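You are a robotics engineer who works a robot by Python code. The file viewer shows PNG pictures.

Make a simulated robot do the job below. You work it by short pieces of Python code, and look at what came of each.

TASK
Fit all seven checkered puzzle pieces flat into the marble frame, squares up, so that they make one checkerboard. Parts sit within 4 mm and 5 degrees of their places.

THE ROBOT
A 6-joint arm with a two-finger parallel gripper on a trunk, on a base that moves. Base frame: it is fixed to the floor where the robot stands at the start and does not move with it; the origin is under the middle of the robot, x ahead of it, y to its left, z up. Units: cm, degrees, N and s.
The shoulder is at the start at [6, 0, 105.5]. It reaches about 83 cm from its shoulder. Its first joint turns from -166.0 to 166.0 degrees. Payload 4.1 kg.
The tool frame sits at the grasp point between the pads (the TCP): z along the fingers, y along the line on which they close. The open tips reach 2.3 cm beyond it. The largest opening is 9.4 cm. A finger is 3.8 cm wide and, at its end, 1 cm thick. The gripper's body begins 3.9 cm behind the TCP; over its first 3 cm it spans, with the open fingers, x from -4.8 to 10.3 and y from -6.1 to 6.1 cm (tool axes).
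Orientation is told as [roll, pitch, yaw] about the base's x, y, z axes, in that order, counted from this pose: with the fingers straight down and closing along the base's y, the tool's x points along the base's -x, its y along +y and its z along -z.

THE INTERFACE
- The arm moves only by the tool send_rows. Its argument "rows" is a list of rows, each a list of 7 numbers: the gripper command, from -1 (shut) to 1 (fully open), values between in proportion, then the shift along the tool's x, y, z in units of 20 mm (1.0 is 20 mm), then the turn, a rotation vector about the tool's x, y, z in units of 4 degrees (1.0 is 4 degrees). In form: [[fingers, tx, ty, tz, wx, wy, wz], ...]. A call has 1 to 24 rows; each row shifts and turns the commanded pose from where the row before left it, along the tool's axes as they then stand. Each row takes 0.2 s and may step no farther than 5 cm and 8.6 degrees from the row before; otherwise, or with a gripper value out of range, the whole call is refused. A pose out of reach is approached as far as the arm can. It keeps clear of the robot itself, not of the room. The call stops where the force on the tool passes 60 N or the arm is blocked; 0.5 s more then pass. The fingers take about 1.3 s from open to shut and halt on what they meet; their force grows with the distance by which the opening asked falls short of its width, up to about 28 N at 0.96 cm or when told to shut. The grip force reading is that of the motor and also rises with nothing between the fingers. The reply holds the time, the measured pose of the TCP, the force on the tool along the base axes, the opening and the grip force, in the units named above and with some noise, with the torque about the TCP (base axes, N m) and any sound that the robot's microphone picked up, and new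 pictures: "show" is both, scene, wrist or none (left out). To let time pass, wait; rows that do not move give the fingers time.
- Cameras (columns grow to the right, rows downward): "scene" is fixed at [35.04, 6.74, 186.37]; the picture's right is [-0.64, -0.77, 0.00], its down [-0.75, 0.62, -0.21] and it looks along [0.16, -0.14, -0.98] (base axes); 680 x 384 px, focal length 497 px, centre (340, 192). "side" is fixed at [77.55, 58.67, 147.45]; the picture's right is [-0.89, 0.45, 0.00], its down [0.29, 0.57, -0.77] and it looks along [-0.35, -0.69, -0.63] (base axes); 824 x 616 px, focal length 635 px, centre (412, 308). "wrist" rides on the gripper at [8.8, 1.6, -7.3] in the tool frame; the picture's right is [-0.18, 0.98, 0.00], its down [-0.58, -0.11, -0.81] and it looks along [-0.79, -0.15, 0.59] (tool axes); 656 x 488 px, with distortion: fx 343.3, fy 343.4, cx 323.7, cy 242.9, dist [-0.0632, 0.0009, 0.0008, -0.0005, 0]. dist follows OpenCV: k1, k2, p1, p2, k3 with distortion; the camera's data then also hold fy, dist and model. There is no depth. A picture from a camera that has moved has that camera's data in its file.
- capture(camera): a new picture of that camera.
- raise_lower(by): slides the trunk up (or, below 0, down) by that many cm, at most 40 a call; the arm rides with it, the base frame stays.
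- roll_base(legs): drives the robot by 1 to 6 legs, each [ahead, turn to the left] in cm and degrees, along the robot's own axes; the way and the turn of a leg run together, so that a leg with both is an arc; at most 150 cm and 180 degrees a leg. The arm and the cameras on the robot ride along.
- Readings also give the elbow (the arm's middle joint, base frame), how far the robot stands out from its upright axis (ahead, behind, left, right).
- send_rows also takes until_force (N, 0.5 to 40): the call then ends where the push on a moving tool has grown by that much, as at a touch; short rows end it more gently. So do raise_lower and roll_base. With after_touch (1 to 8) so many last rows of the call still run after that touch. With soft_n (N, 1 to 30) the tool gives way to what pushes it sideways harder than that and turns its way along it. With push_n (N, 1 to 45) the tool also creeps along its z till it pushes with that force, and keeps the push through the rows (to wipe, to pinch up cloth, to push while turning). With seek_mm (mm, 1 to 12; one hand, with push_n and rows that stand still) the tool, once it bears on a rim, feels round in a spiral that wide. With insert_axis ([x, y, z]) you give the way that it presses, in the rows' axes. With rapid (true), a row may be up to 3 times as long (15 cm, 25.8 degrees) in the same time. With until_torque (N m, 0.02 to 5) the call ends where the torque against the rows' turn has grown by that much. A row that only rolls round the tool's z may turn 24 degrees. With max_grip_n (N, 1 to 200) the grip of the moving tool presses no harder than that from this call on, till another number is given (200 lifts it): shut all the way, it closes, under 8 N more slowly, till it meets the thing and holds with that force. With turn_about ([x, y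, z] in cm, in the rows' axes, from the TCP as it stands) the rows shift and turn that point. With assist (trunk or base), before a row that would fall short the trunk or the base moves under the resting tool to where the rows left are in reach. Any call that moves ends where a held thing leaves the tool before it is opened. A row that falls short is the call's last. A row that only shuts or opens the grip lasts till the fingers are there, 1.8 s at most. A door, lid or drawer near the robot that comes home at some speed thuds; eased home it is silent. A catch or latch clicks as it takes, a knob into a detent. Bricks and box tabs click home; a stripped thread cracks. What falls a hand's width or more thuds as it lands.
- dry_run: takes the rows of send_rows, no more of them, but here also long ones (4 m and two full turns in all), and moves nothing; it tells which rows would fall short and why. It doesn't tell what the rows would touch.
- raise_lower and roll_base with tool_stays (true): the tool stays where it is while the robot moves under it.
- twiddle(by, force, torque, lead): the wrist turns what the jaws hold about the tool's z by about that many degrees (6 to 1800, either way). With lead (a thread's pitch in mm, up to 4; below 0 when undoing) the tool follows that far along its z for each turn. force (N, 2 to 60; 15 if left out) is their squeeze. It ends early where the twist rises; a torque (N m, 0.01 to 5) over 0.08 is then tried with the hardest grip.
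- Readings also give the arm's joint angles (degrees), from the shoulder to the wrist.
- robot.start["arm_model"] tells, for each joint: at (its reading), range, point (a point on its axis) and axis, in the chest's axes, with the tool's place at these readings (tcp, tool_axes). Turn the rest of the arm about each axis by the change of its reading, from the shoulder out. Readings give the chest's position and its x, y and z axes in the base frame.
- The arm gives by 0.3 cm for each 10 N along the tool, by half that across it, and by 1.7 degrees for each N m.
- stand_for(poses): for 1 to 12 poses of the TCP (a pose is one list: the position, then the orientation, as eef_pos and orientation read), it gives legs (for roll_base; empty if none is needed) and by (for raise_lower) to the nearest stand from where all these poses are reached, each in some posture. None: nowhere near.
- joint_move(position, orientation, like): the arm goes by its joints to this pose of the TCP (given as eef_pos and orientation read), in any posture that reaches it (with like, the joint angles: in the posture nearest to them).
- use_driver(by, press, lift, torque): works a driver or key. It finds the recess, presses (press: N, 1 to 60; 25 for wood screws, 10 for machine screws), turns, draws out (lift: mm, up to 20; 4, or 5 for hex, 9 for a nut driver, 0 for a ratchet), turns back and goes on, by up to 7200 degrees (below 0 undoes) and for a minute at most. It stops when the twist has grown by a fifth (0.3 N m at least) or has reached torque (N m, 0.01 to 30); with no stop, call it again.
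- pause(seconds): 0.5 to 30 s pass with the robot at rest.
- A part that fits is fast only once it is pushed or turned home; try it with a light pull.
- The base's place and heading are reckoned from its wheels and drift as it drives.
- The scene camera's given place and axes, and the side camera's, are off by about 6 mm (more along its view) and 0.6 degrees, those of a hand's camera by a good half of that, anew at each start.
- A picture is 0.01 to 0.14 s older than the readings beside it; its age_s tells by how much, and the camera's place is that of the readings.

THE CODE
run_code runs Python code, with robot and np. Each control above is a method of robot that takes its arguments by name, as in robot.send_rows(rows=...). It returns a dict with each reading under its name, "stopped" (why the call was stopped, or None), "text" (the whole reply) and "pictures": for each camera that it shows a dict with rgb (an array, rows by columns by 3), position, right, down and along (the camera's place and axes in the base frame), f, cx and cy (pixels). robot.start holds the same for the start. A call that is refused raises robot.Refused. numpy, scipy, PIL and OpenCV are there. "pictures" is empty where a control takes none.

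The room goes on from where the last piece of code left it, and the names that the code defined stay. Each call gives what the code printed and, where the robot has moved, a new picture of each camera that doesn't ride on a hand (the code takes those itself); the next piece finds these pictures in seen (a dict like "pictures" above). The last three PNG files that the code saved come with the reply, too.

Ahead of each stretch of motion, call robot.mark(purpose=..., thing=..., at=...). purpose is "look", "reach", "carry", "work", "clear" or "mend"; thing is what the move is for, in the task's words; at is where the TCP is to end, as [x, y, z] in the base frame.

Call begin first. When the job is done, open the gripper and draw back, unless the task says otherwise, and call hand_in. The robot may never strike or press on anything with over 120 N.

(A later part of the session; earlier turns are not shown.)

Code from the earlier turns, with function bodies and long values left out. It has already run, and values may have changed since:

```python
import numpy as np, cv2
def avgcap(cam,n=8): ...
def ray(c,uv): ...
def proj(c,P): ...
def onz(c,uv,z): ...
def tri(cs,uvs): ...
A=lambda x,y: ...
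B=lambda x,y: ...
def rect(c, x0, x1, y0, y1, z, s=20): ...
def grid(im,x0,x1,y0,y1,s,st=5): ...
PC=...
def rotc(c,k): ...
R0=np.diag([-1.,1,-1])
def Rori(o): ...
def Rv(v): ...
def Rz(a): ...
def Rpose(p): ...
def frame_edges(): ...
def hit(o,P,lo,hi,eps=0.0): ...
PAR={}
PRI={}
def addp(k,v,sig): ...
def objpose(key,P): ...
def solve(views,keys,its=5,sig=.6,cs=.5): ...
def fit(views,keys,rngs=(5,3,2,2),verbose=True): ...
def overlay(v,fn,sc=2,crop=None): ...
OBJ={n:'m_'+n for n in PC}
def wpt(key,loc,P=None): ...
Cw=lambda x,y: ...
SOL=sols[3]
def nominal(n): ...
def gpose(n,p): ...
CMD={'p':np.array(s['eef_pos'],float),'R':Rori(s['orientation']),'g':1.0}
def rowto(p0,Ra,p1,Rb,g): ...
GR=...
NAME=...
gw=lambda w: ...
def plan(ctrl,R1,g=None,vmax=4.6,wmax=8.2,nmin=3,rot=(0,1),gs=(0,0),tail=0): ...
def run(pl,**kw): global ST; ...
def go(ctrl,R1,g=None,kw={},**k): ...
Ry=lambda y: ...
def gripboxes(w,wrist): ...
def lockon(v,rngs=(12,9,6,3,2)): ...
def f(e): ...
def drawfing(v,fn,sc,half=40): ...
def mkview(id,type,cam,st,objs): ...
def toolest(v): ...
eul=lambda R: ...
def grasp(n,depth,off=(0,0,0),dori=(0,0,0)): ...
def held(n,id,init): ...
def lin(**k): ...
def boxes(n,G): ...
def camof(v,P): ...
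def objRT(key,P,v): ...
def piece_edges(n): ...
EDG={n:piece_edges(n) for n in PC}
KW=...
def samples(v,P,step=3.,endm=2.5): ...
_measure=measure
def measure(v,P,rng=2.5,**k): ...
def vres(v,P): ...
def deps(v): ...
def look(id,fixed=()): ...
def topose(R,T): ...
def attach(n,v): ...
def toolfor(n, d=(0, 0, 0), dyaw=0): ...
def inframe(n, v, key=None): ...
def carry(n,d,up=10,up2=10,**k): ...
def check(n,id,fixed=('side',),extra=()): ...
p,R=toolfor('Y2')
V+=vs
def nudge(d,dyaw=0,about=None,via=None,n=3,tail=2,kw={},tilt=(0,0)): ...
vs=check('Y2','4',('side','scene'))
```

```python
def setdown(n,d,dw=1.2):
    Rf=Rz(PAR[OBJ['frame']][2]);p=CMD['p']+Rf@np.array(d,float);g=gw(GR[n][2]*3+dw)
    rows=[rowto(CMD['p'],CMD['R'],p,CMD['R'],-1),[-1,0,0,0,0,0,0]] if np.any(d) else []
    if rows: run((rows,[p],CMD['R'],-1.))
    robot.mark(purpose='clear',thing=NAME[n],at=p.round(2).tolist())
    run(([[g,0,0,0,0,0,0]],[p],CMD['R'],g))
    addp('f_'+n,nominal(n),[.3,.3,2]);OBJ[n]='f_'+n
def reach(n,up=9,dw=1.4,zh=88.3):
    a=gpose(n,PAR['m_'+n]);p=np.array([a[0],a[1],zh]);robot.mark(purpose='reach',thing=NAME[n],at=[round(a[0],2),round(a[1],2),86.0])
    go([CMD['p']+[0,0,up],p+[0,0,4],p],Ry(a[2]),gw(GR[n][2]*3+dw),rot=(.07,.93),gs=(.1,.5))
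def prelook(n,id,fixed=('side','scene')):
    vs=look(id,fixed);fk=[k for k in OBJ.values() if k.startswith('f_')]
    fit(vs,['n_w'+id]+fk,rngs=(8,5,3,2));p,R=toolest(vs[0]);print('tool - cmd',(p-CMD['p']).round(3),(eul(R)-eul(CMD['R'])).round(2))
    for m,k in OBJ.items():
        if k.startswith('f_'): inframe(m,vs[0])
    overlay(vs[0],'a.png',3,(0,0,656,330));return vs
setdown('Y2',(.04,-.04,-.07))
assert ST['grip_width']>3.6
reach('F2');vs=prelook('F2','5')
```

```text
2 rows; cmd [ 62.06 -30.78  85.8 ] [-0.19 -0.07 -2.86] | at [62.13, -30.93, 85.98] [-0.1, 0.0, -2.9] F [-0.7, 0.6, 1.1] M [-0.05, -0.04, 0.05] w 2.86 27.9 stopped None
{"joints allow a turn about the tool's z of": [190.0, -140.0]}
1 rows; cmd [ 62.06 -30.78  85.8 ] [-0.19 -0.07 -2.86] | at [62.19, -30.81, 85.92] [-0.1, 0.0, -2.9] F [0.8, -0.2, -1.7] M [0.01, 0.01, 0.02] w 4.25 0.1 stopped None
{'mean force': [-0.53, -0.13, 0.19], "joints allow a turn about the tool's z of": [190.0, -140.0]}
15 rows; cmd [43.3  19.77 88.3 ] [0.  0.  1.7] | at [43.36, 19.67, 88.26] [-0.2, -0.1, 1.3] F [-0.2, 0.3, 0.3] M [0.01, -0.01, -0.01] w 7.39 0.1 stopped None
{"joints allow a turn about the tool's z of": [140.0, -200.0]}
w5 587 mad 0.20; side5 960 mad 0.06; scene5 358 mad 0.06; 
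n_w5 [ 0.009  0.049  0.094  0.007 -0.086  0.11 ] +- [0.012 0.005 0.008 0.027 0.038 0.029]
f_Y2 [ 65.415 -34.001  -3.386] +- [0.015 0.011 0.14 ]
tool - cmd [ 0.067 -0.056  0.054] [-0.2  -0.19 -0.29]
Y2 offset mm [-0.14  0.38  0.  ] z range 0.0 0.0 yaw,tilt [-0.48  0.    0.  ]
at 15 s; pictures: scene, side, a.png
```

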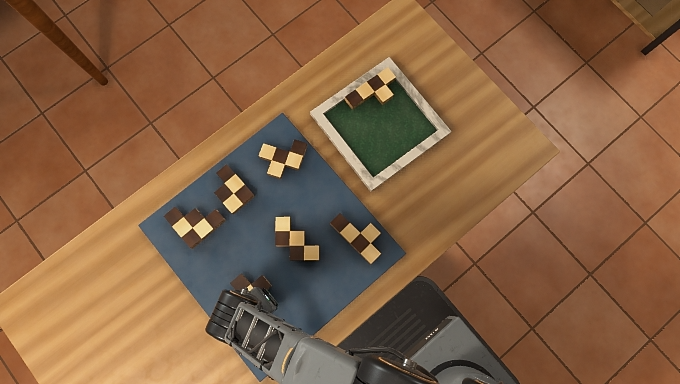

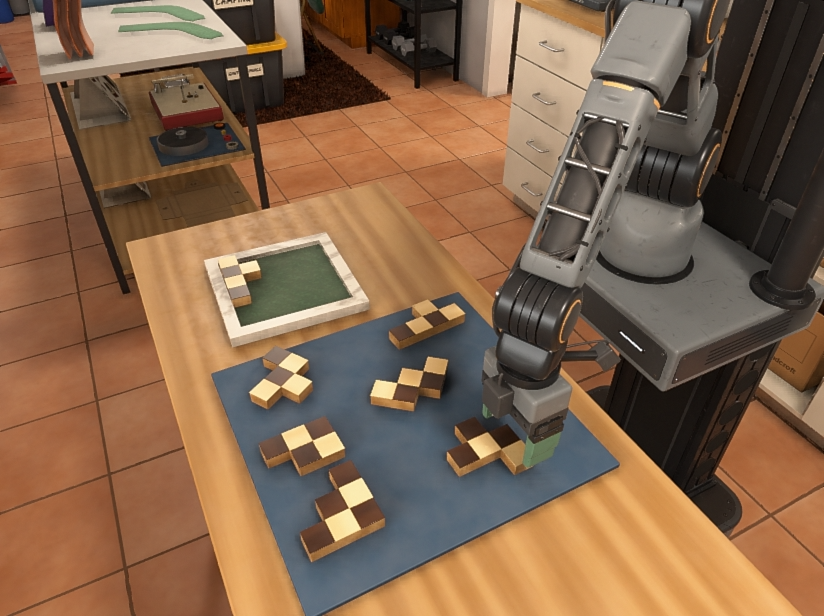

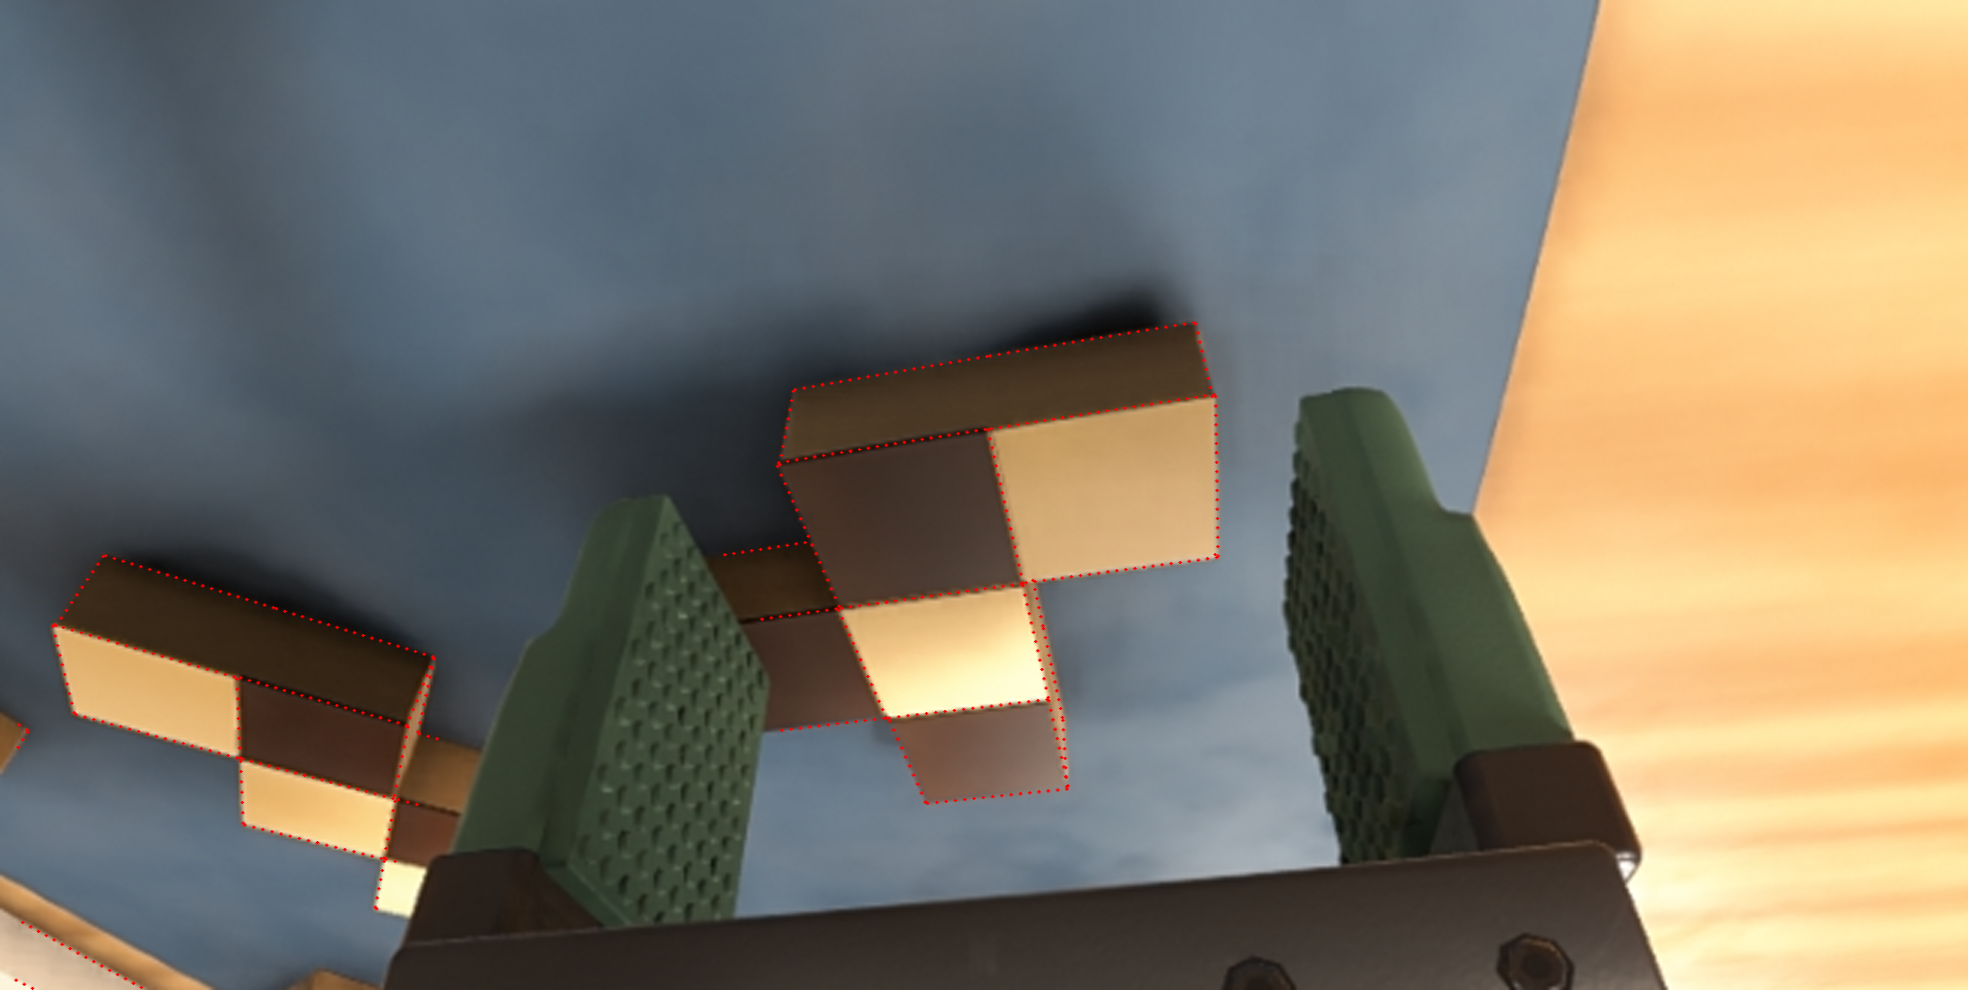

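```python
def framecheck(vs):
    addp('frameT',PAR[OBJ['frame']],[.3,.3,1]);w=[dict(v,objs=dict(v['objs'],frame='frameT')) for v in vs if v['type']!='wrist']
    fit(w,['frameT'],rngs=(3,2),verbose=False);print('frame moved',(PAR['frameT']-PAR[OBJ['frame']]).round(3));del PAR['frameT']
framecheck(vs);V+=vs
def allkeys(views):
    d=set().union(*[deps(v) for v in views]);return [k for k in PAR if k in d]
solve(V,allkeys(V),its=4,cs=.5)
for k in ['G','zm','zf','frame','cam_wrist','m_F2']: print(k,PAR[k].round(3))
inframe('Y2',vs[0])
grasp('F2',.75,(-.07,.04,-.04),(.15,.15,.2))
def gripped(n,id):
    k='m_'+n+'g';addp(k,PAR['m_'+n],[.5,.5,3]);OBJ[n]=k;vs=look(id,('side','scene'));fit(vs,['n_w'+id,k],rngs=(8,5,3,2))
    print('moved',(PAR[k]-PAR['m_'+n]).round(3));overlay(vs[0],'b.png',3,(0,0,656,330));attach(n,vs[0]);V.extend(vs);return vs
vs=gripped('F2','6')
```

```text
frame moved [ 0.002 -0.    -0.002]
G [ 2.999  0.059  1.746 18.061 22.056  0.796  1.716  0.017 -0.01   0.028]
zm [82.697]
zf [83.834]
frame [ 58.356 -26.169  -2.916]
cam_wrist [-0.164 -0.219 -0.421  0.009 -0.58   0.094  0.098 -0.025 -0.173  0.02  -0.066]
m_F2 [44.117 18.288  1.687]
Y2 offset mm [-0.16  0.52 -0.  ] z range -0.0 -0.0 yaw,tilt [-0.49  0.    0.  ]
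5 rows; cmd [43.25 19.81 85.95] [0.15 0.15 1.89] | at [43.3, 19.77, 86.19] [0.1, 0.3, 1.9] F [0.3, 0.0, 0.0] M [0.01, -0.01, -0.02] w 5.87 28.1 stopped None
{'mean force': [-0.11, -0.19, 0.12], "joints allow a turn about the tool's z of": [140.0, -190.0]}
w6 486 mad 0.27; side6 932 mad 0.06; scene6 359 mad 0.06; 
n_w6 [-0.019 -0.002 -0.094  0.096 -0.081 -0.089] +- [0.017 0.011 0.011 0.034 0.043 0.044]
m_F2g [44.126 18.299  1.748] +- [0.007 0.01  0.099]
moved [0.008 0.011 0.061]
in hand [ 0.804 -1.5   -1.646 -0.063 -0.193 -0.216]
at 17 s; pictures: scene, side, b.png
```

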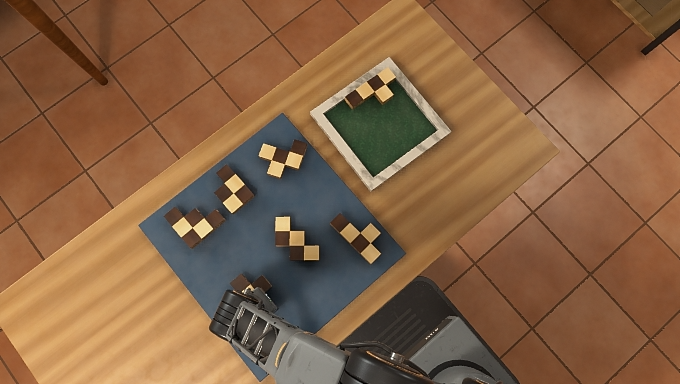

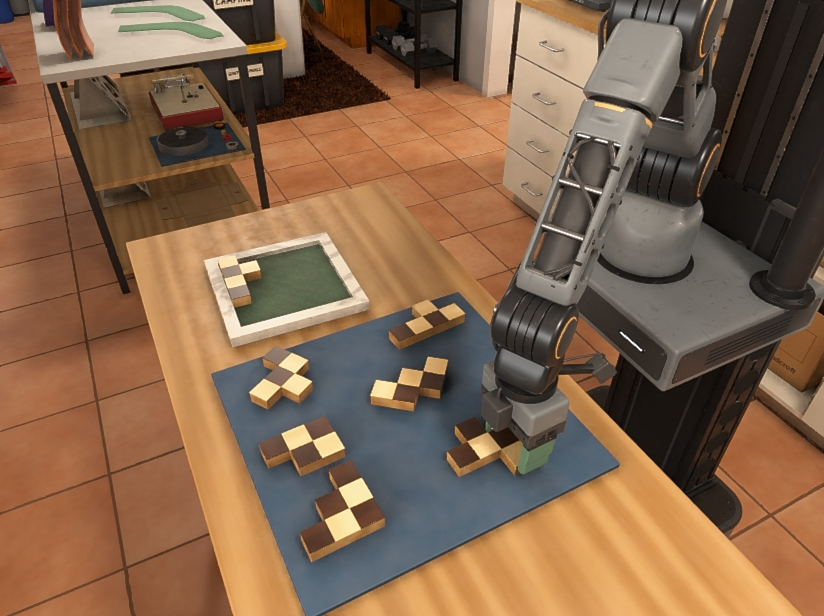

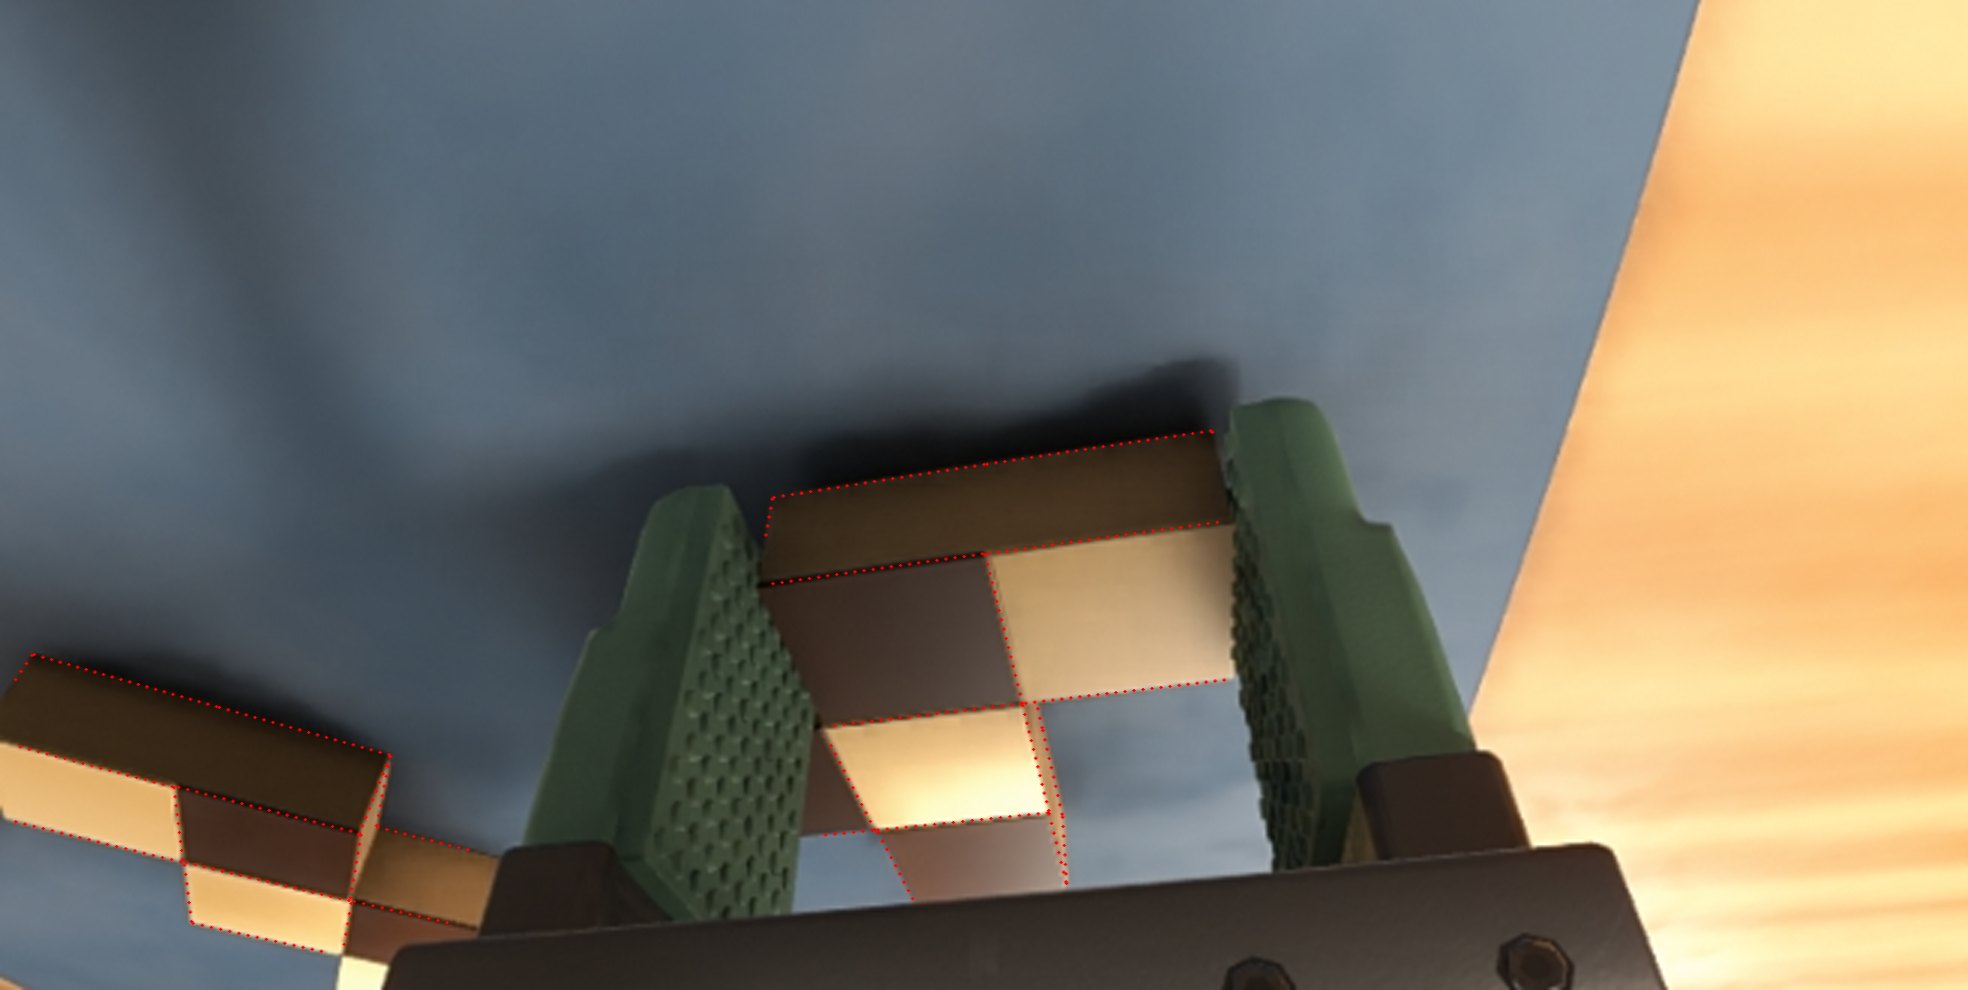

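```python
carry('F2',(-.6,.7,.5),vmax=4.0)
vs=check('F2','7',('side','scene'))
```

```text
18 rows; cmd [ 64.05 -20.45  86.94] [  0.19   0.22 -92.85] | at [64.14, -20.49, 86.93] [0.4, 0.2, -92.8] F [0.4, 0.0, -0.1] M [0.04, -0.01, 0.0] w 5.87 27.8 stopped None
{"joints allow a turn about the tool's z of": [100.0, -240.0]}
w7 945 mad 0.10; side7 754 mad 0.06; scene7 243 mad 0.06; 
n_w7 [ 0.068  0.143  0.009  0.037 -0.046  0.079] +- [0.006 0.006 0.01  0.047 0.045 0.026]
t_F2_7 [ 0.791 -1.493 -1.636 -0.036  0.073  0.092] +- [0.03  0.013 0.033 0.122 0.257 0.228]
slip [-0.013  0.007  0.01   0.027  0.266  0.308]
tool - cmd [0.161 0.105 0.001] [0.25 0.02 0.13]
F2 offset mm [-4.22  8.24  4.9 ] z range 4.6 5.31 yaw,tilt [ 0.16  0.33 -0.52]
F2 offset mm [-4.3   8.11  4.94] z range 4.8 5.08 yaw,tilt [ 0.13  0.02 -0.25]
at 21 s; pictures: scene, side, a.png
```

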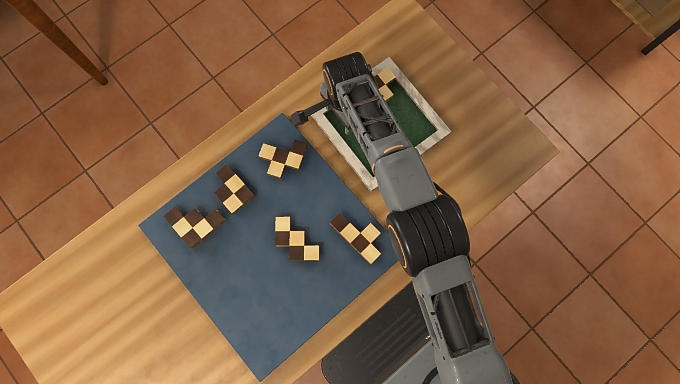

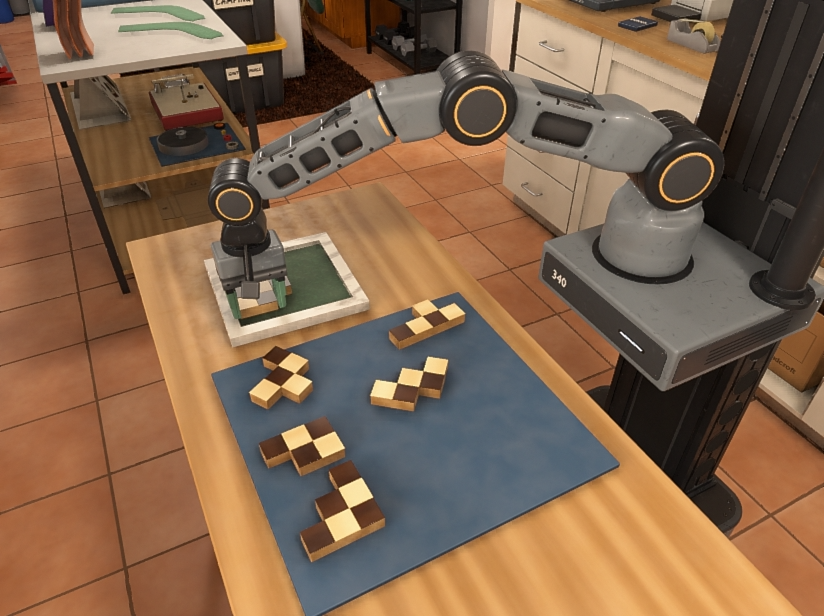

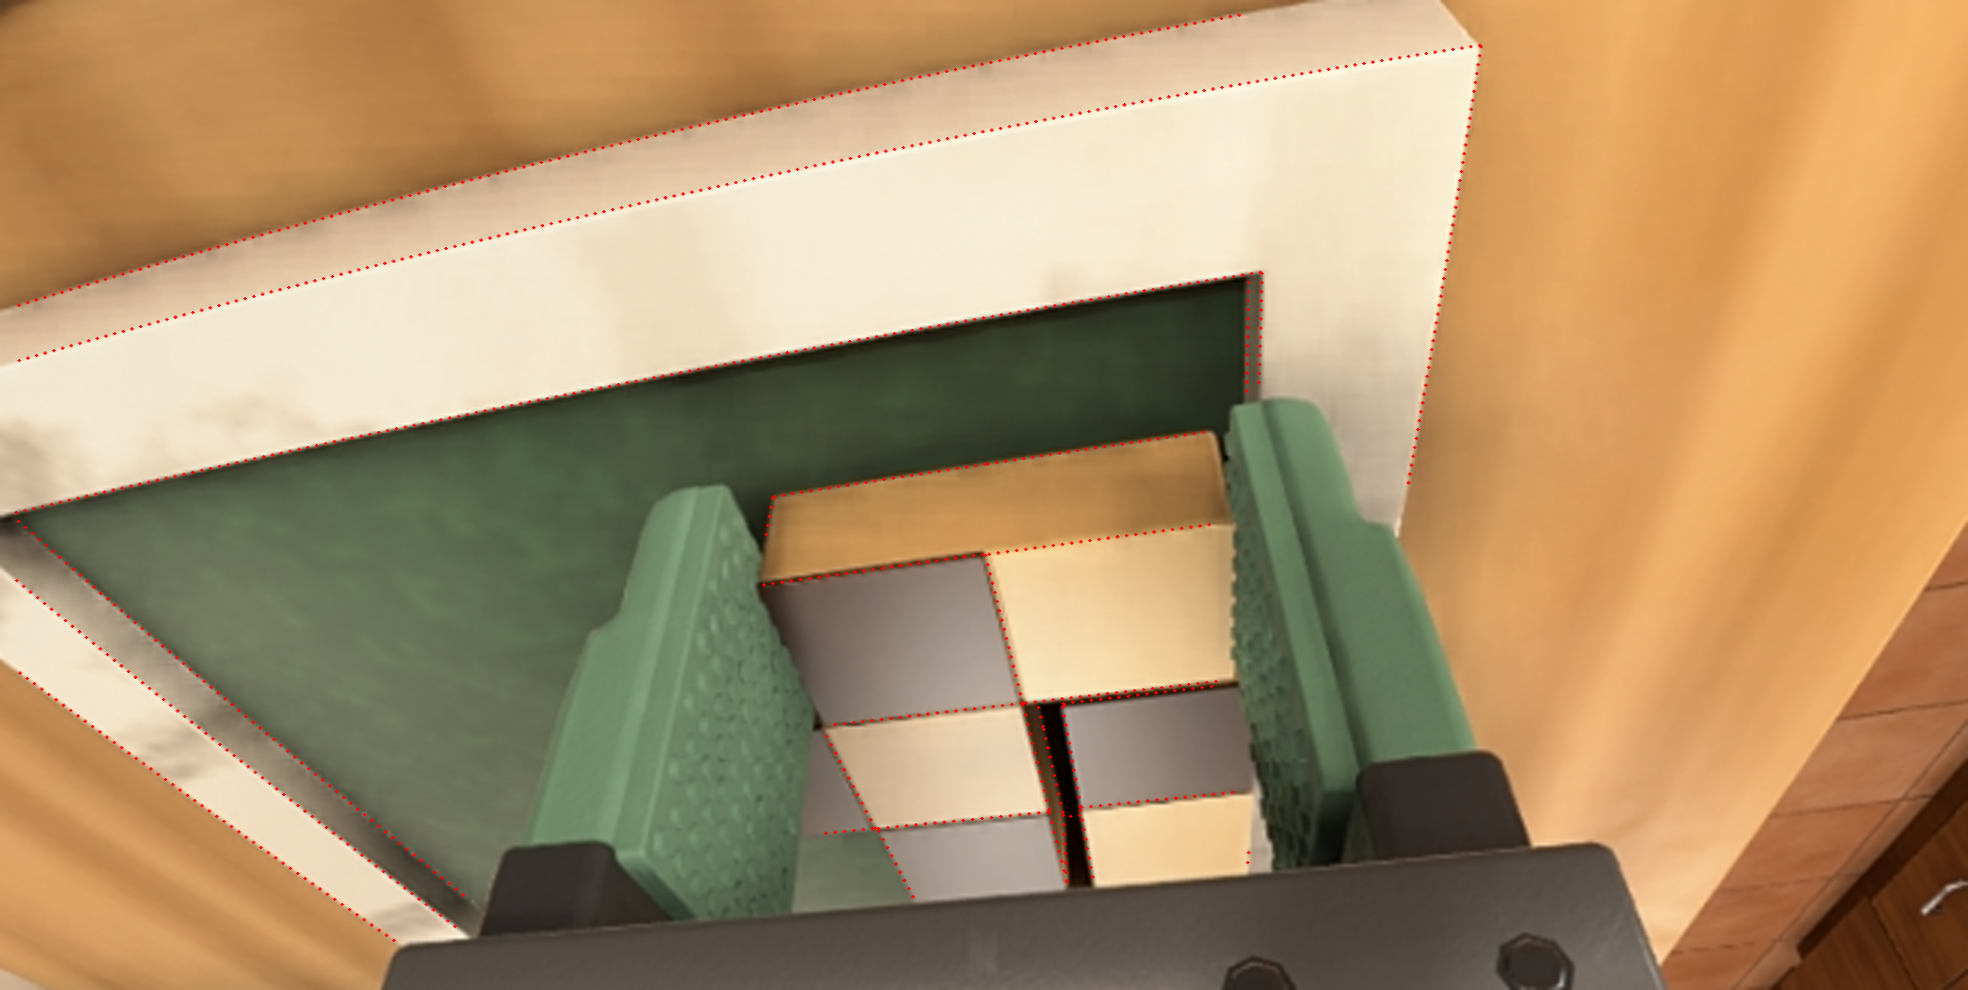

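```python
def keep(vs,n):
    for v in vs: v['objs'][n]='t_'+n
    V.extend(vs)
keep(vs,'F2')
nudge((.50,-.93,-.48),dyaw=-.12)
vs=check('F2','8',('side','scene'),extra=[])
print(ST.get('mean force'))
```

```text
5 rows; cmd [ 64.5  -21.41  86.46] [  0.19   0.22 -92.97] | at [64.27, -21.43, 86.59] [0.2, 0.1, -92.9] F [-2.4, 1.8, 2.0] M [0.01, 0.01, -0.05] w 5.87 27.8 stopped None
{'mean force': [-1.22, 2.27, 2.69], "joints allow a turn about the tool's z of": [100.0, -240.0]}
w8 868 mad 0.15; side8 756 mad 0.05; scene8 247 mad 0.06; 
n_w8 [ 0.277  0.131 -0.087  0.311  0.056  0.02 ] +- [0.005 0.004 0.008 0.04  0.034 0.023]
t_F2_8 [ 0.803 -1.474 -1.643 -0.239 -0.385  0.145] +- [0.028 0.015 0.029 0.129 0.228 0.197]
slip [-0.001  0.026  0.003 -0.176 -0.192  0.361]
tool - cmd [0.049 0.108 0.045] [-0.06  0.19  0.09]
F2 offset mm [-0.42 -1.13  0.44] z range 0.09 0.67 yaw,tilt [-0.2   0.55  0.26]
F2 offset mm [-0.6  -1.14  0.56] z range 0.44 0.64 yaw,tilt [-0.03  0.19  0.06]
[-1.22, 2.27, 2.69]
at 23 s; pictures: scene, side, a.png
```

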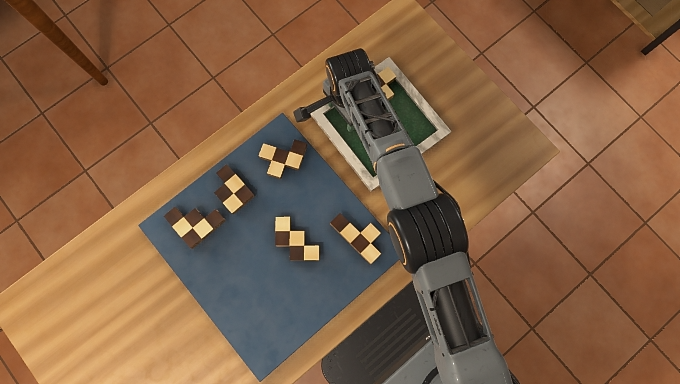

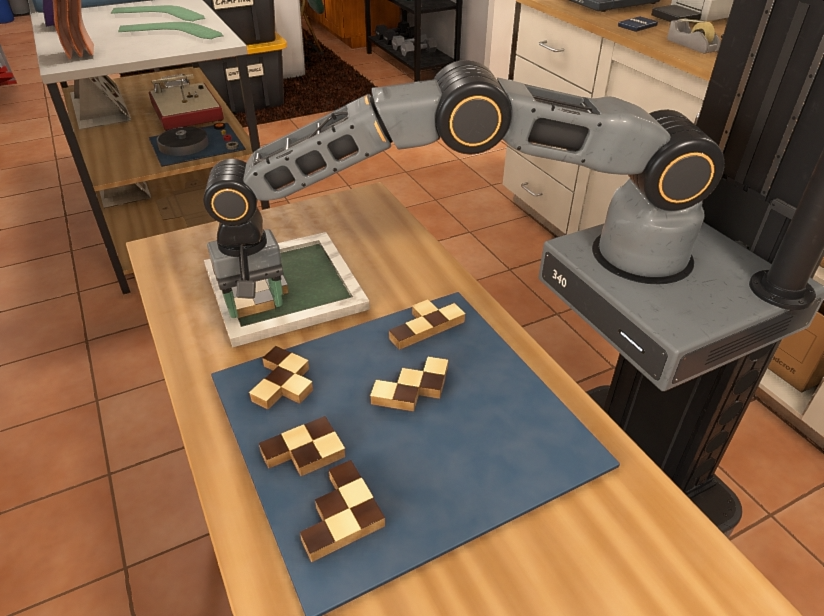

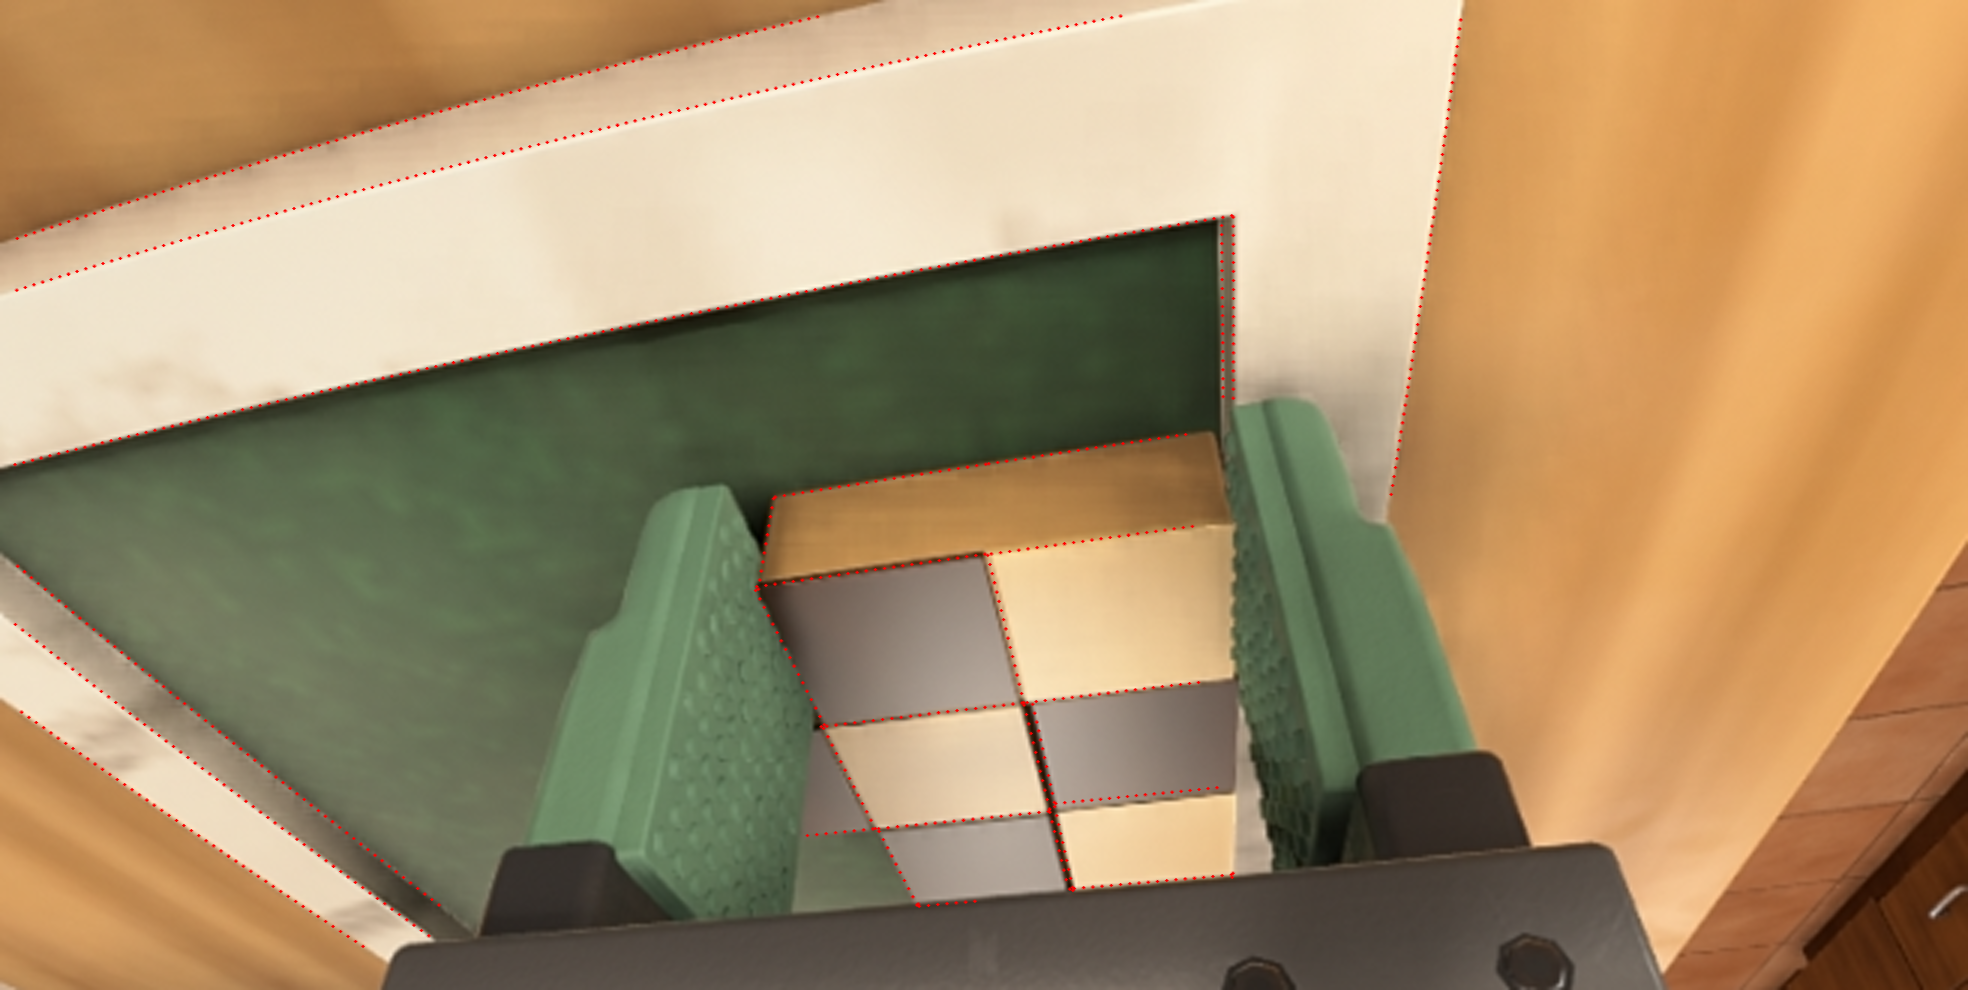

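```python
_mk=mkview
def mkview(id,type,cam,st,objs):
    v=_mk(id,type,cam,st,objs)
    if type=='wrist': addp('n_'+id,np.zeros(6),[.1]*3+[.15]*3)
    return v
for k in PRI:
    if k.startswith('n_'): PRI[k]=(np.zeros(6),np.array([.08]*3+[.12]*3))
def rekey(id):
    for m,k in OBJ.items():
        if k.startswith('f_'): OBJ[m]='f_%s_%s'%(m,id);addp(OBJ[m],PAR[k],[.15,.15,1])
setdown('F2',(.13,.04,-.02))
assert ST['grip_width']>6.6
reach('F1',up=7);rekey('9');vs=prelook('F1','9');framecheck(vs);V+=vs
solve(V,allkeys(V),its=3,cs=.5)
for k in ['G','zm','zf','frame','cam_wrist','m_F1']: print(k,PAR[k].round(3))
for v in V:
    if v['type']=='wrist' and 'cmd' in v: p,R=toolest(v);print(v['id'],PAR['n_'+v['id']].round(2),(p-v['cmd']['p']).round(2),(eul(R)-eul(v['cmd']['R'])).round(2))
```

```text
2 rows; cmd [ 64.63 -21.37  86.44] [  0.19   0.22 -92.97] | at [64.6, -21.28, 86.58] [0.2, 0.1, -93.0] F [-2.7, 2.4, 2.2] M [0.0, 0.08, -0.09] w 5.87 28.0 stopped None
{"joints allow a turn about the tool's z of": [100.0, -240.0]}
1 rows; cmd [ 64.63 -21.37  86.44] [  0.19   0.22 -92.97] | at [64.62, -21.33, 86.56] [0.2, 0.1, -93.0] F [0.2, -0.3, 0.7] M [0.01, 0.04, 0.01] w 7.27 0.1 stopped None
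{'mean force': [-0.65, 0.75, 0.31], "joints allow a turn about the tool's z of": [100.0, -240.0]}
7 rows; cmd [63.92 -1.3  88.3 ] [  0.     0.   -57.76] | at [63.98, -1.19, 88.42] [-0.1, -0.2, -57.6] F [0.2, -0.5, -0.7] M [0.02, 0.04, 0.02] w 4.36 0.0 stopped None
{"joints allow a turn about the tool's z of": [110.0, -220.0]}
w9 568 mad 0.15; side9 490 mad 0.06; scene9 242 mad 0.05; 
n_w9 [ 0.031  0.047 -0.059  0.06   0.072 -0.071] +- [0.007 0.003 0.006 0.032 0.035 0.015]
f_Y2_9 [ 65.469 -34.119  -3.253] +- [0.021 0.015 0.226]
f_F2_9 [ 63.126 -22.022 -92.912] +- [0.02  0.018 0.391]
tool - cmd [0.086 0.158 0.061] [-0.13 -0.11  0.09]
Y2 offset mm [ 0.35 -0.76 -0.  ] z range -0.0 -0.0 yaw,tilt [-0.34  0.    0.  ]
F2 offset mm [ 0.54 -1.15 -0.  ] z range -0.0 -0.0 yaw,tilt [0. 0. 0.]
frame moved [ 0.002 -0.004  0.009]
G [ 2.999  0.06   1.747 18.064 22.057  0.786  1.717  0.017 -0.009  0.025]
zm [82.714]
zf [83.856]
frame [ 58.316 -26.178  -2.921]
cam_wrist [-0.169 -0.232 -0.441  0.044 -0.552  0.113  0.12  -0.181  0.022 -0.232 -0.075]
m_F1 [63.349 -6.084 32.234]
w2 [-0.02 -0.02  0.07  0.11  0.08  0.01] [0.14 0.06 0.03] [-0.19 -0.02 -0.16]
w3 [ 0.04 -0.   -0.02 -0.08  0.02 -0.05] [ 0.02 -0.2   0.02] [ 0.01  0.18 -0.1 ]
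w5 [-0.01  0.03  0.1   0.02 -0.08  0.09] [ 0.05 -0.07  0.06] [-0.18 -0.18 -0.31]
w6 [-0.03 -0.01 -0.08  0.08 -0.08 -0.09] [ 0.02 -0.04  0.15] [ 0.02  0.07 -0.08]
w7 [ 0.03  0.1   0.02  0.05 -0.03  0.08] [0.12 0.07 0.02] [0.24 0.03 0.13]
w9 [ 0.01  0.01 -0.05  0.05  0.09 -0.07] [0.06 0.12 0.07] [-0.15 -0.11  0.09]
at 26 s; pictures: scene, side, a.png
```

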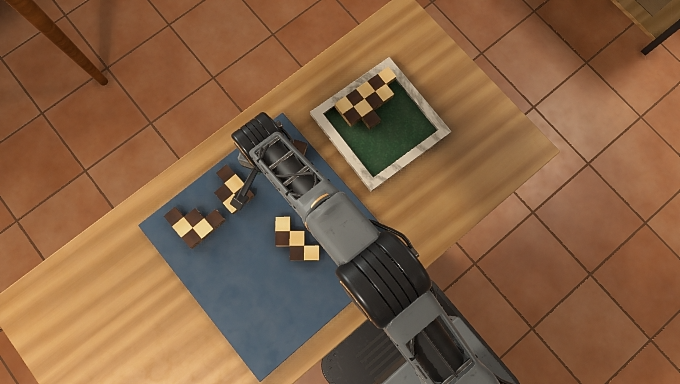

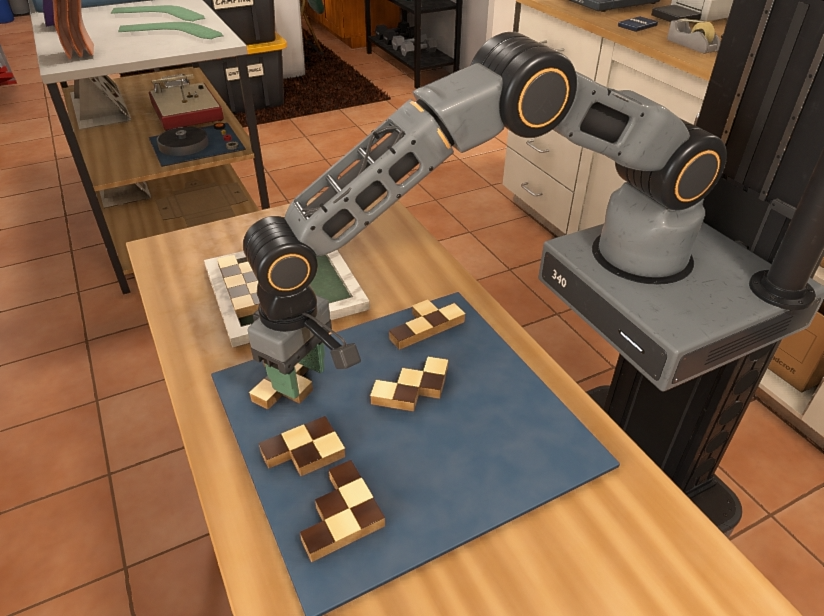

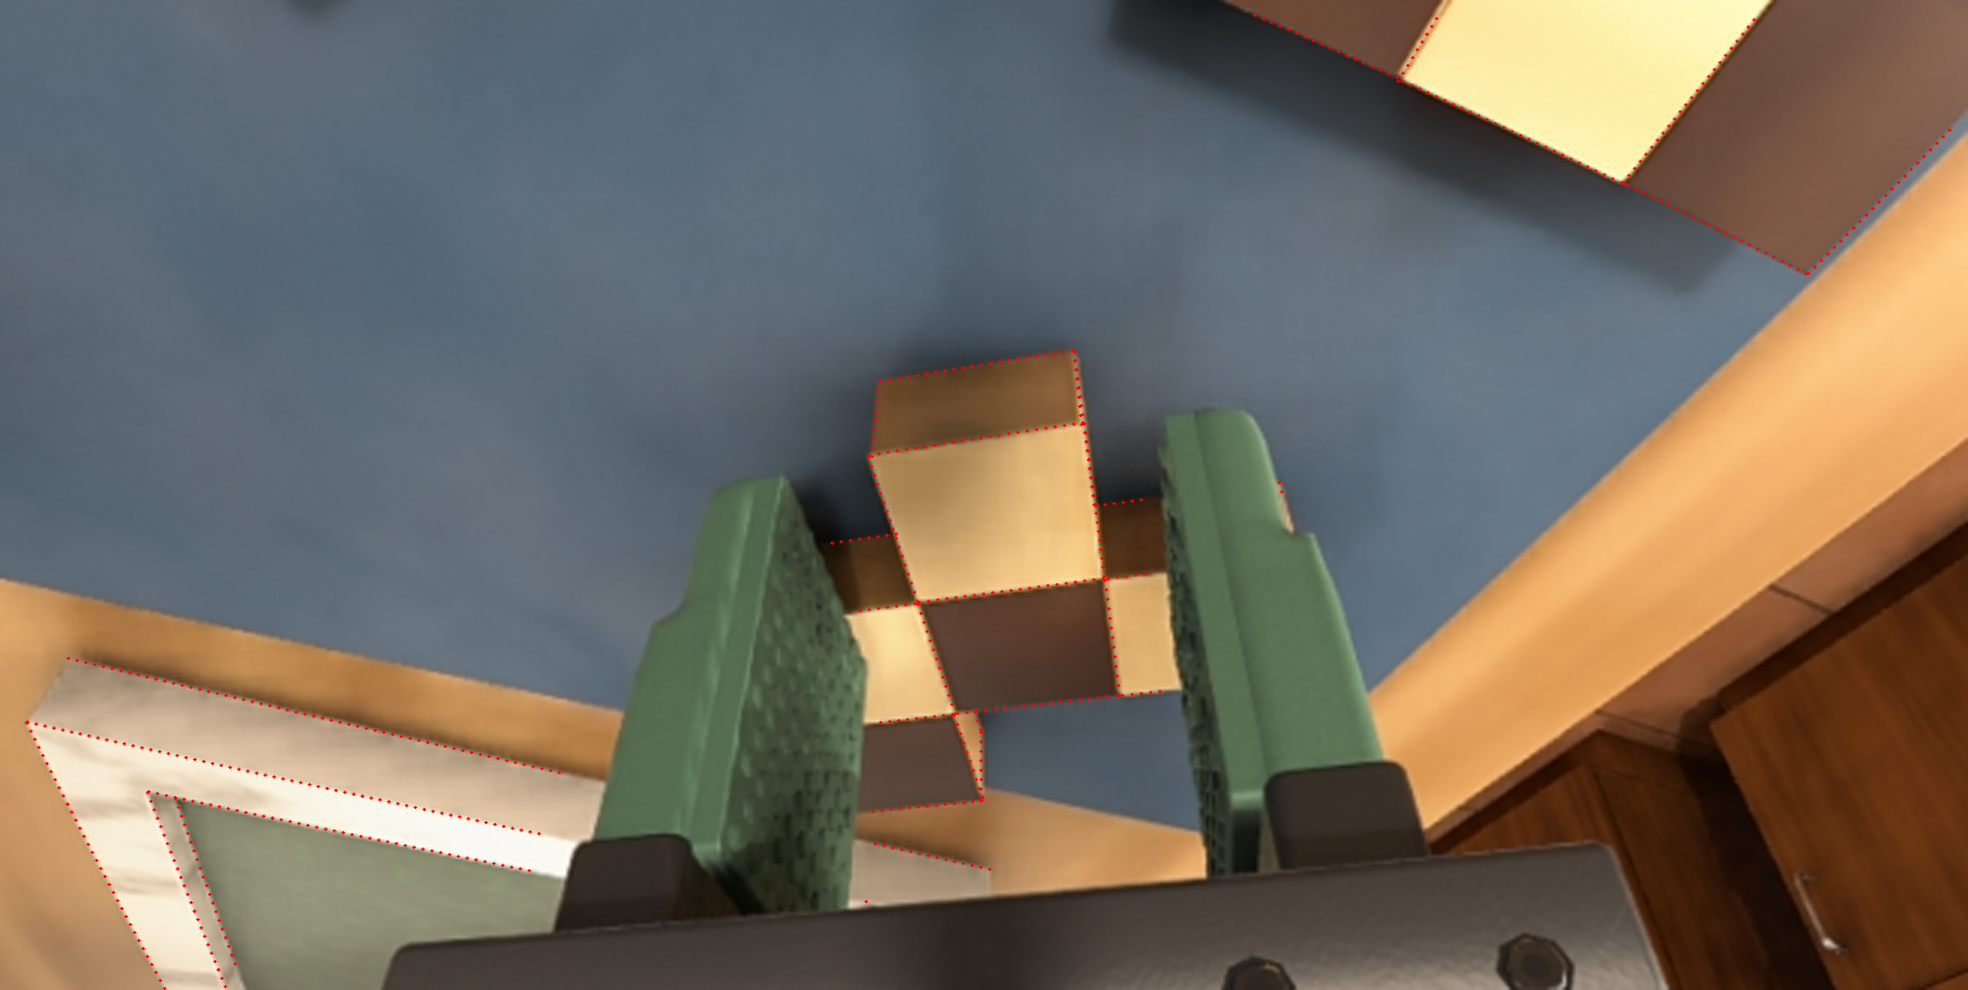

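```python
grasp('F1',1.2,(-.07,-.07,-.08),(.1,.05,-.05))
vs=gripped('F1','10')
assert 2.7<ST['grip_width']<3.1 and ST['stopped'] is None and np.abs(PAR['m_F1g']-PAR['m_F1'])[:2].max()<.25
carry('F1',(-.7,-.45,1.2),up=8,up2=8,vmax=3.8)
vs=check('F1','11',('side','scene'))
```

```text
5 rows; cmd [63.82 -1.38 85.48] [  0.1    0.05 -57.82] | at [63.86, -1.47, 85.62] [0.0, -0.1, -57.7] F [-0.1, -0.1, 0.5] M [0.02, 0.0, 0.03] w 2.84 28.2 stopped None
{'mean force': [-0.13, 0.0, 0.19], "joints allow a turn about the tool's z of": [110.0, -220.0]}
w10 502 mad 0.15; side10 489 mad 0.06; scene10 250 mad 0.05; 
n_w10 [-0.019  0.079 -0.035 -0.017 -0.006 -0.076] +- [0.011 0.003 0.008 0.035 0.053 0.019]
m_F1g [63.297 -6.136 32.328] +- [0.01  0.014 0.176]
moved [-0.051 -0.052  0.095]
in hand [ 3.722 -2.99  -1.133 90.104  0.004  0.118]
12 rows; cmd [ 55.15 -30.97  87.14] [-0.   -0.12 -3.03] | at [55.14, -31.11, 87.08] [0.0, -0.1, -3.1] F [0.2, 0.3, -0.5] M [0.02, 0.03, 0.0] w 2.84 28.1 stopped None
{"joints allow a turn about the tool's z of": [200.0, -140.0]}
w11 661 mad 0.26; side11 742 mad 0.07; scene11 284 mad 0.06; 
n_w11 [ 0.019  0.008 -0.168  0.084  0.144  0.107] +- [0.004 0.007 0.007 0.037 0.053 0.04 ]
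t_F1_11 [ 3.63  -2.975 -1.064 89.597 -0.281  0.385] +- [0.018 0.012 0.015 0.197 0.176 0.174]
slip [-0.092  0.015  0.068 -0.508 -0.285  0.268]
tool - cmd [ 0.011 -0.128 -0.229] [0.08 0.17 0.03]
F1 offset mm [-7.56 -5.58 10.16] z range 10.02 10.36 yaw,tilt [-0.47 -0.2   0.43]
F1 offset mm [-6.86 -5.74  9.59] z range 9.47 9.69 yaw,tilt [0.03 0.08 0.17]
at 31 s; pictures: scene, side, b.png, a.png
```

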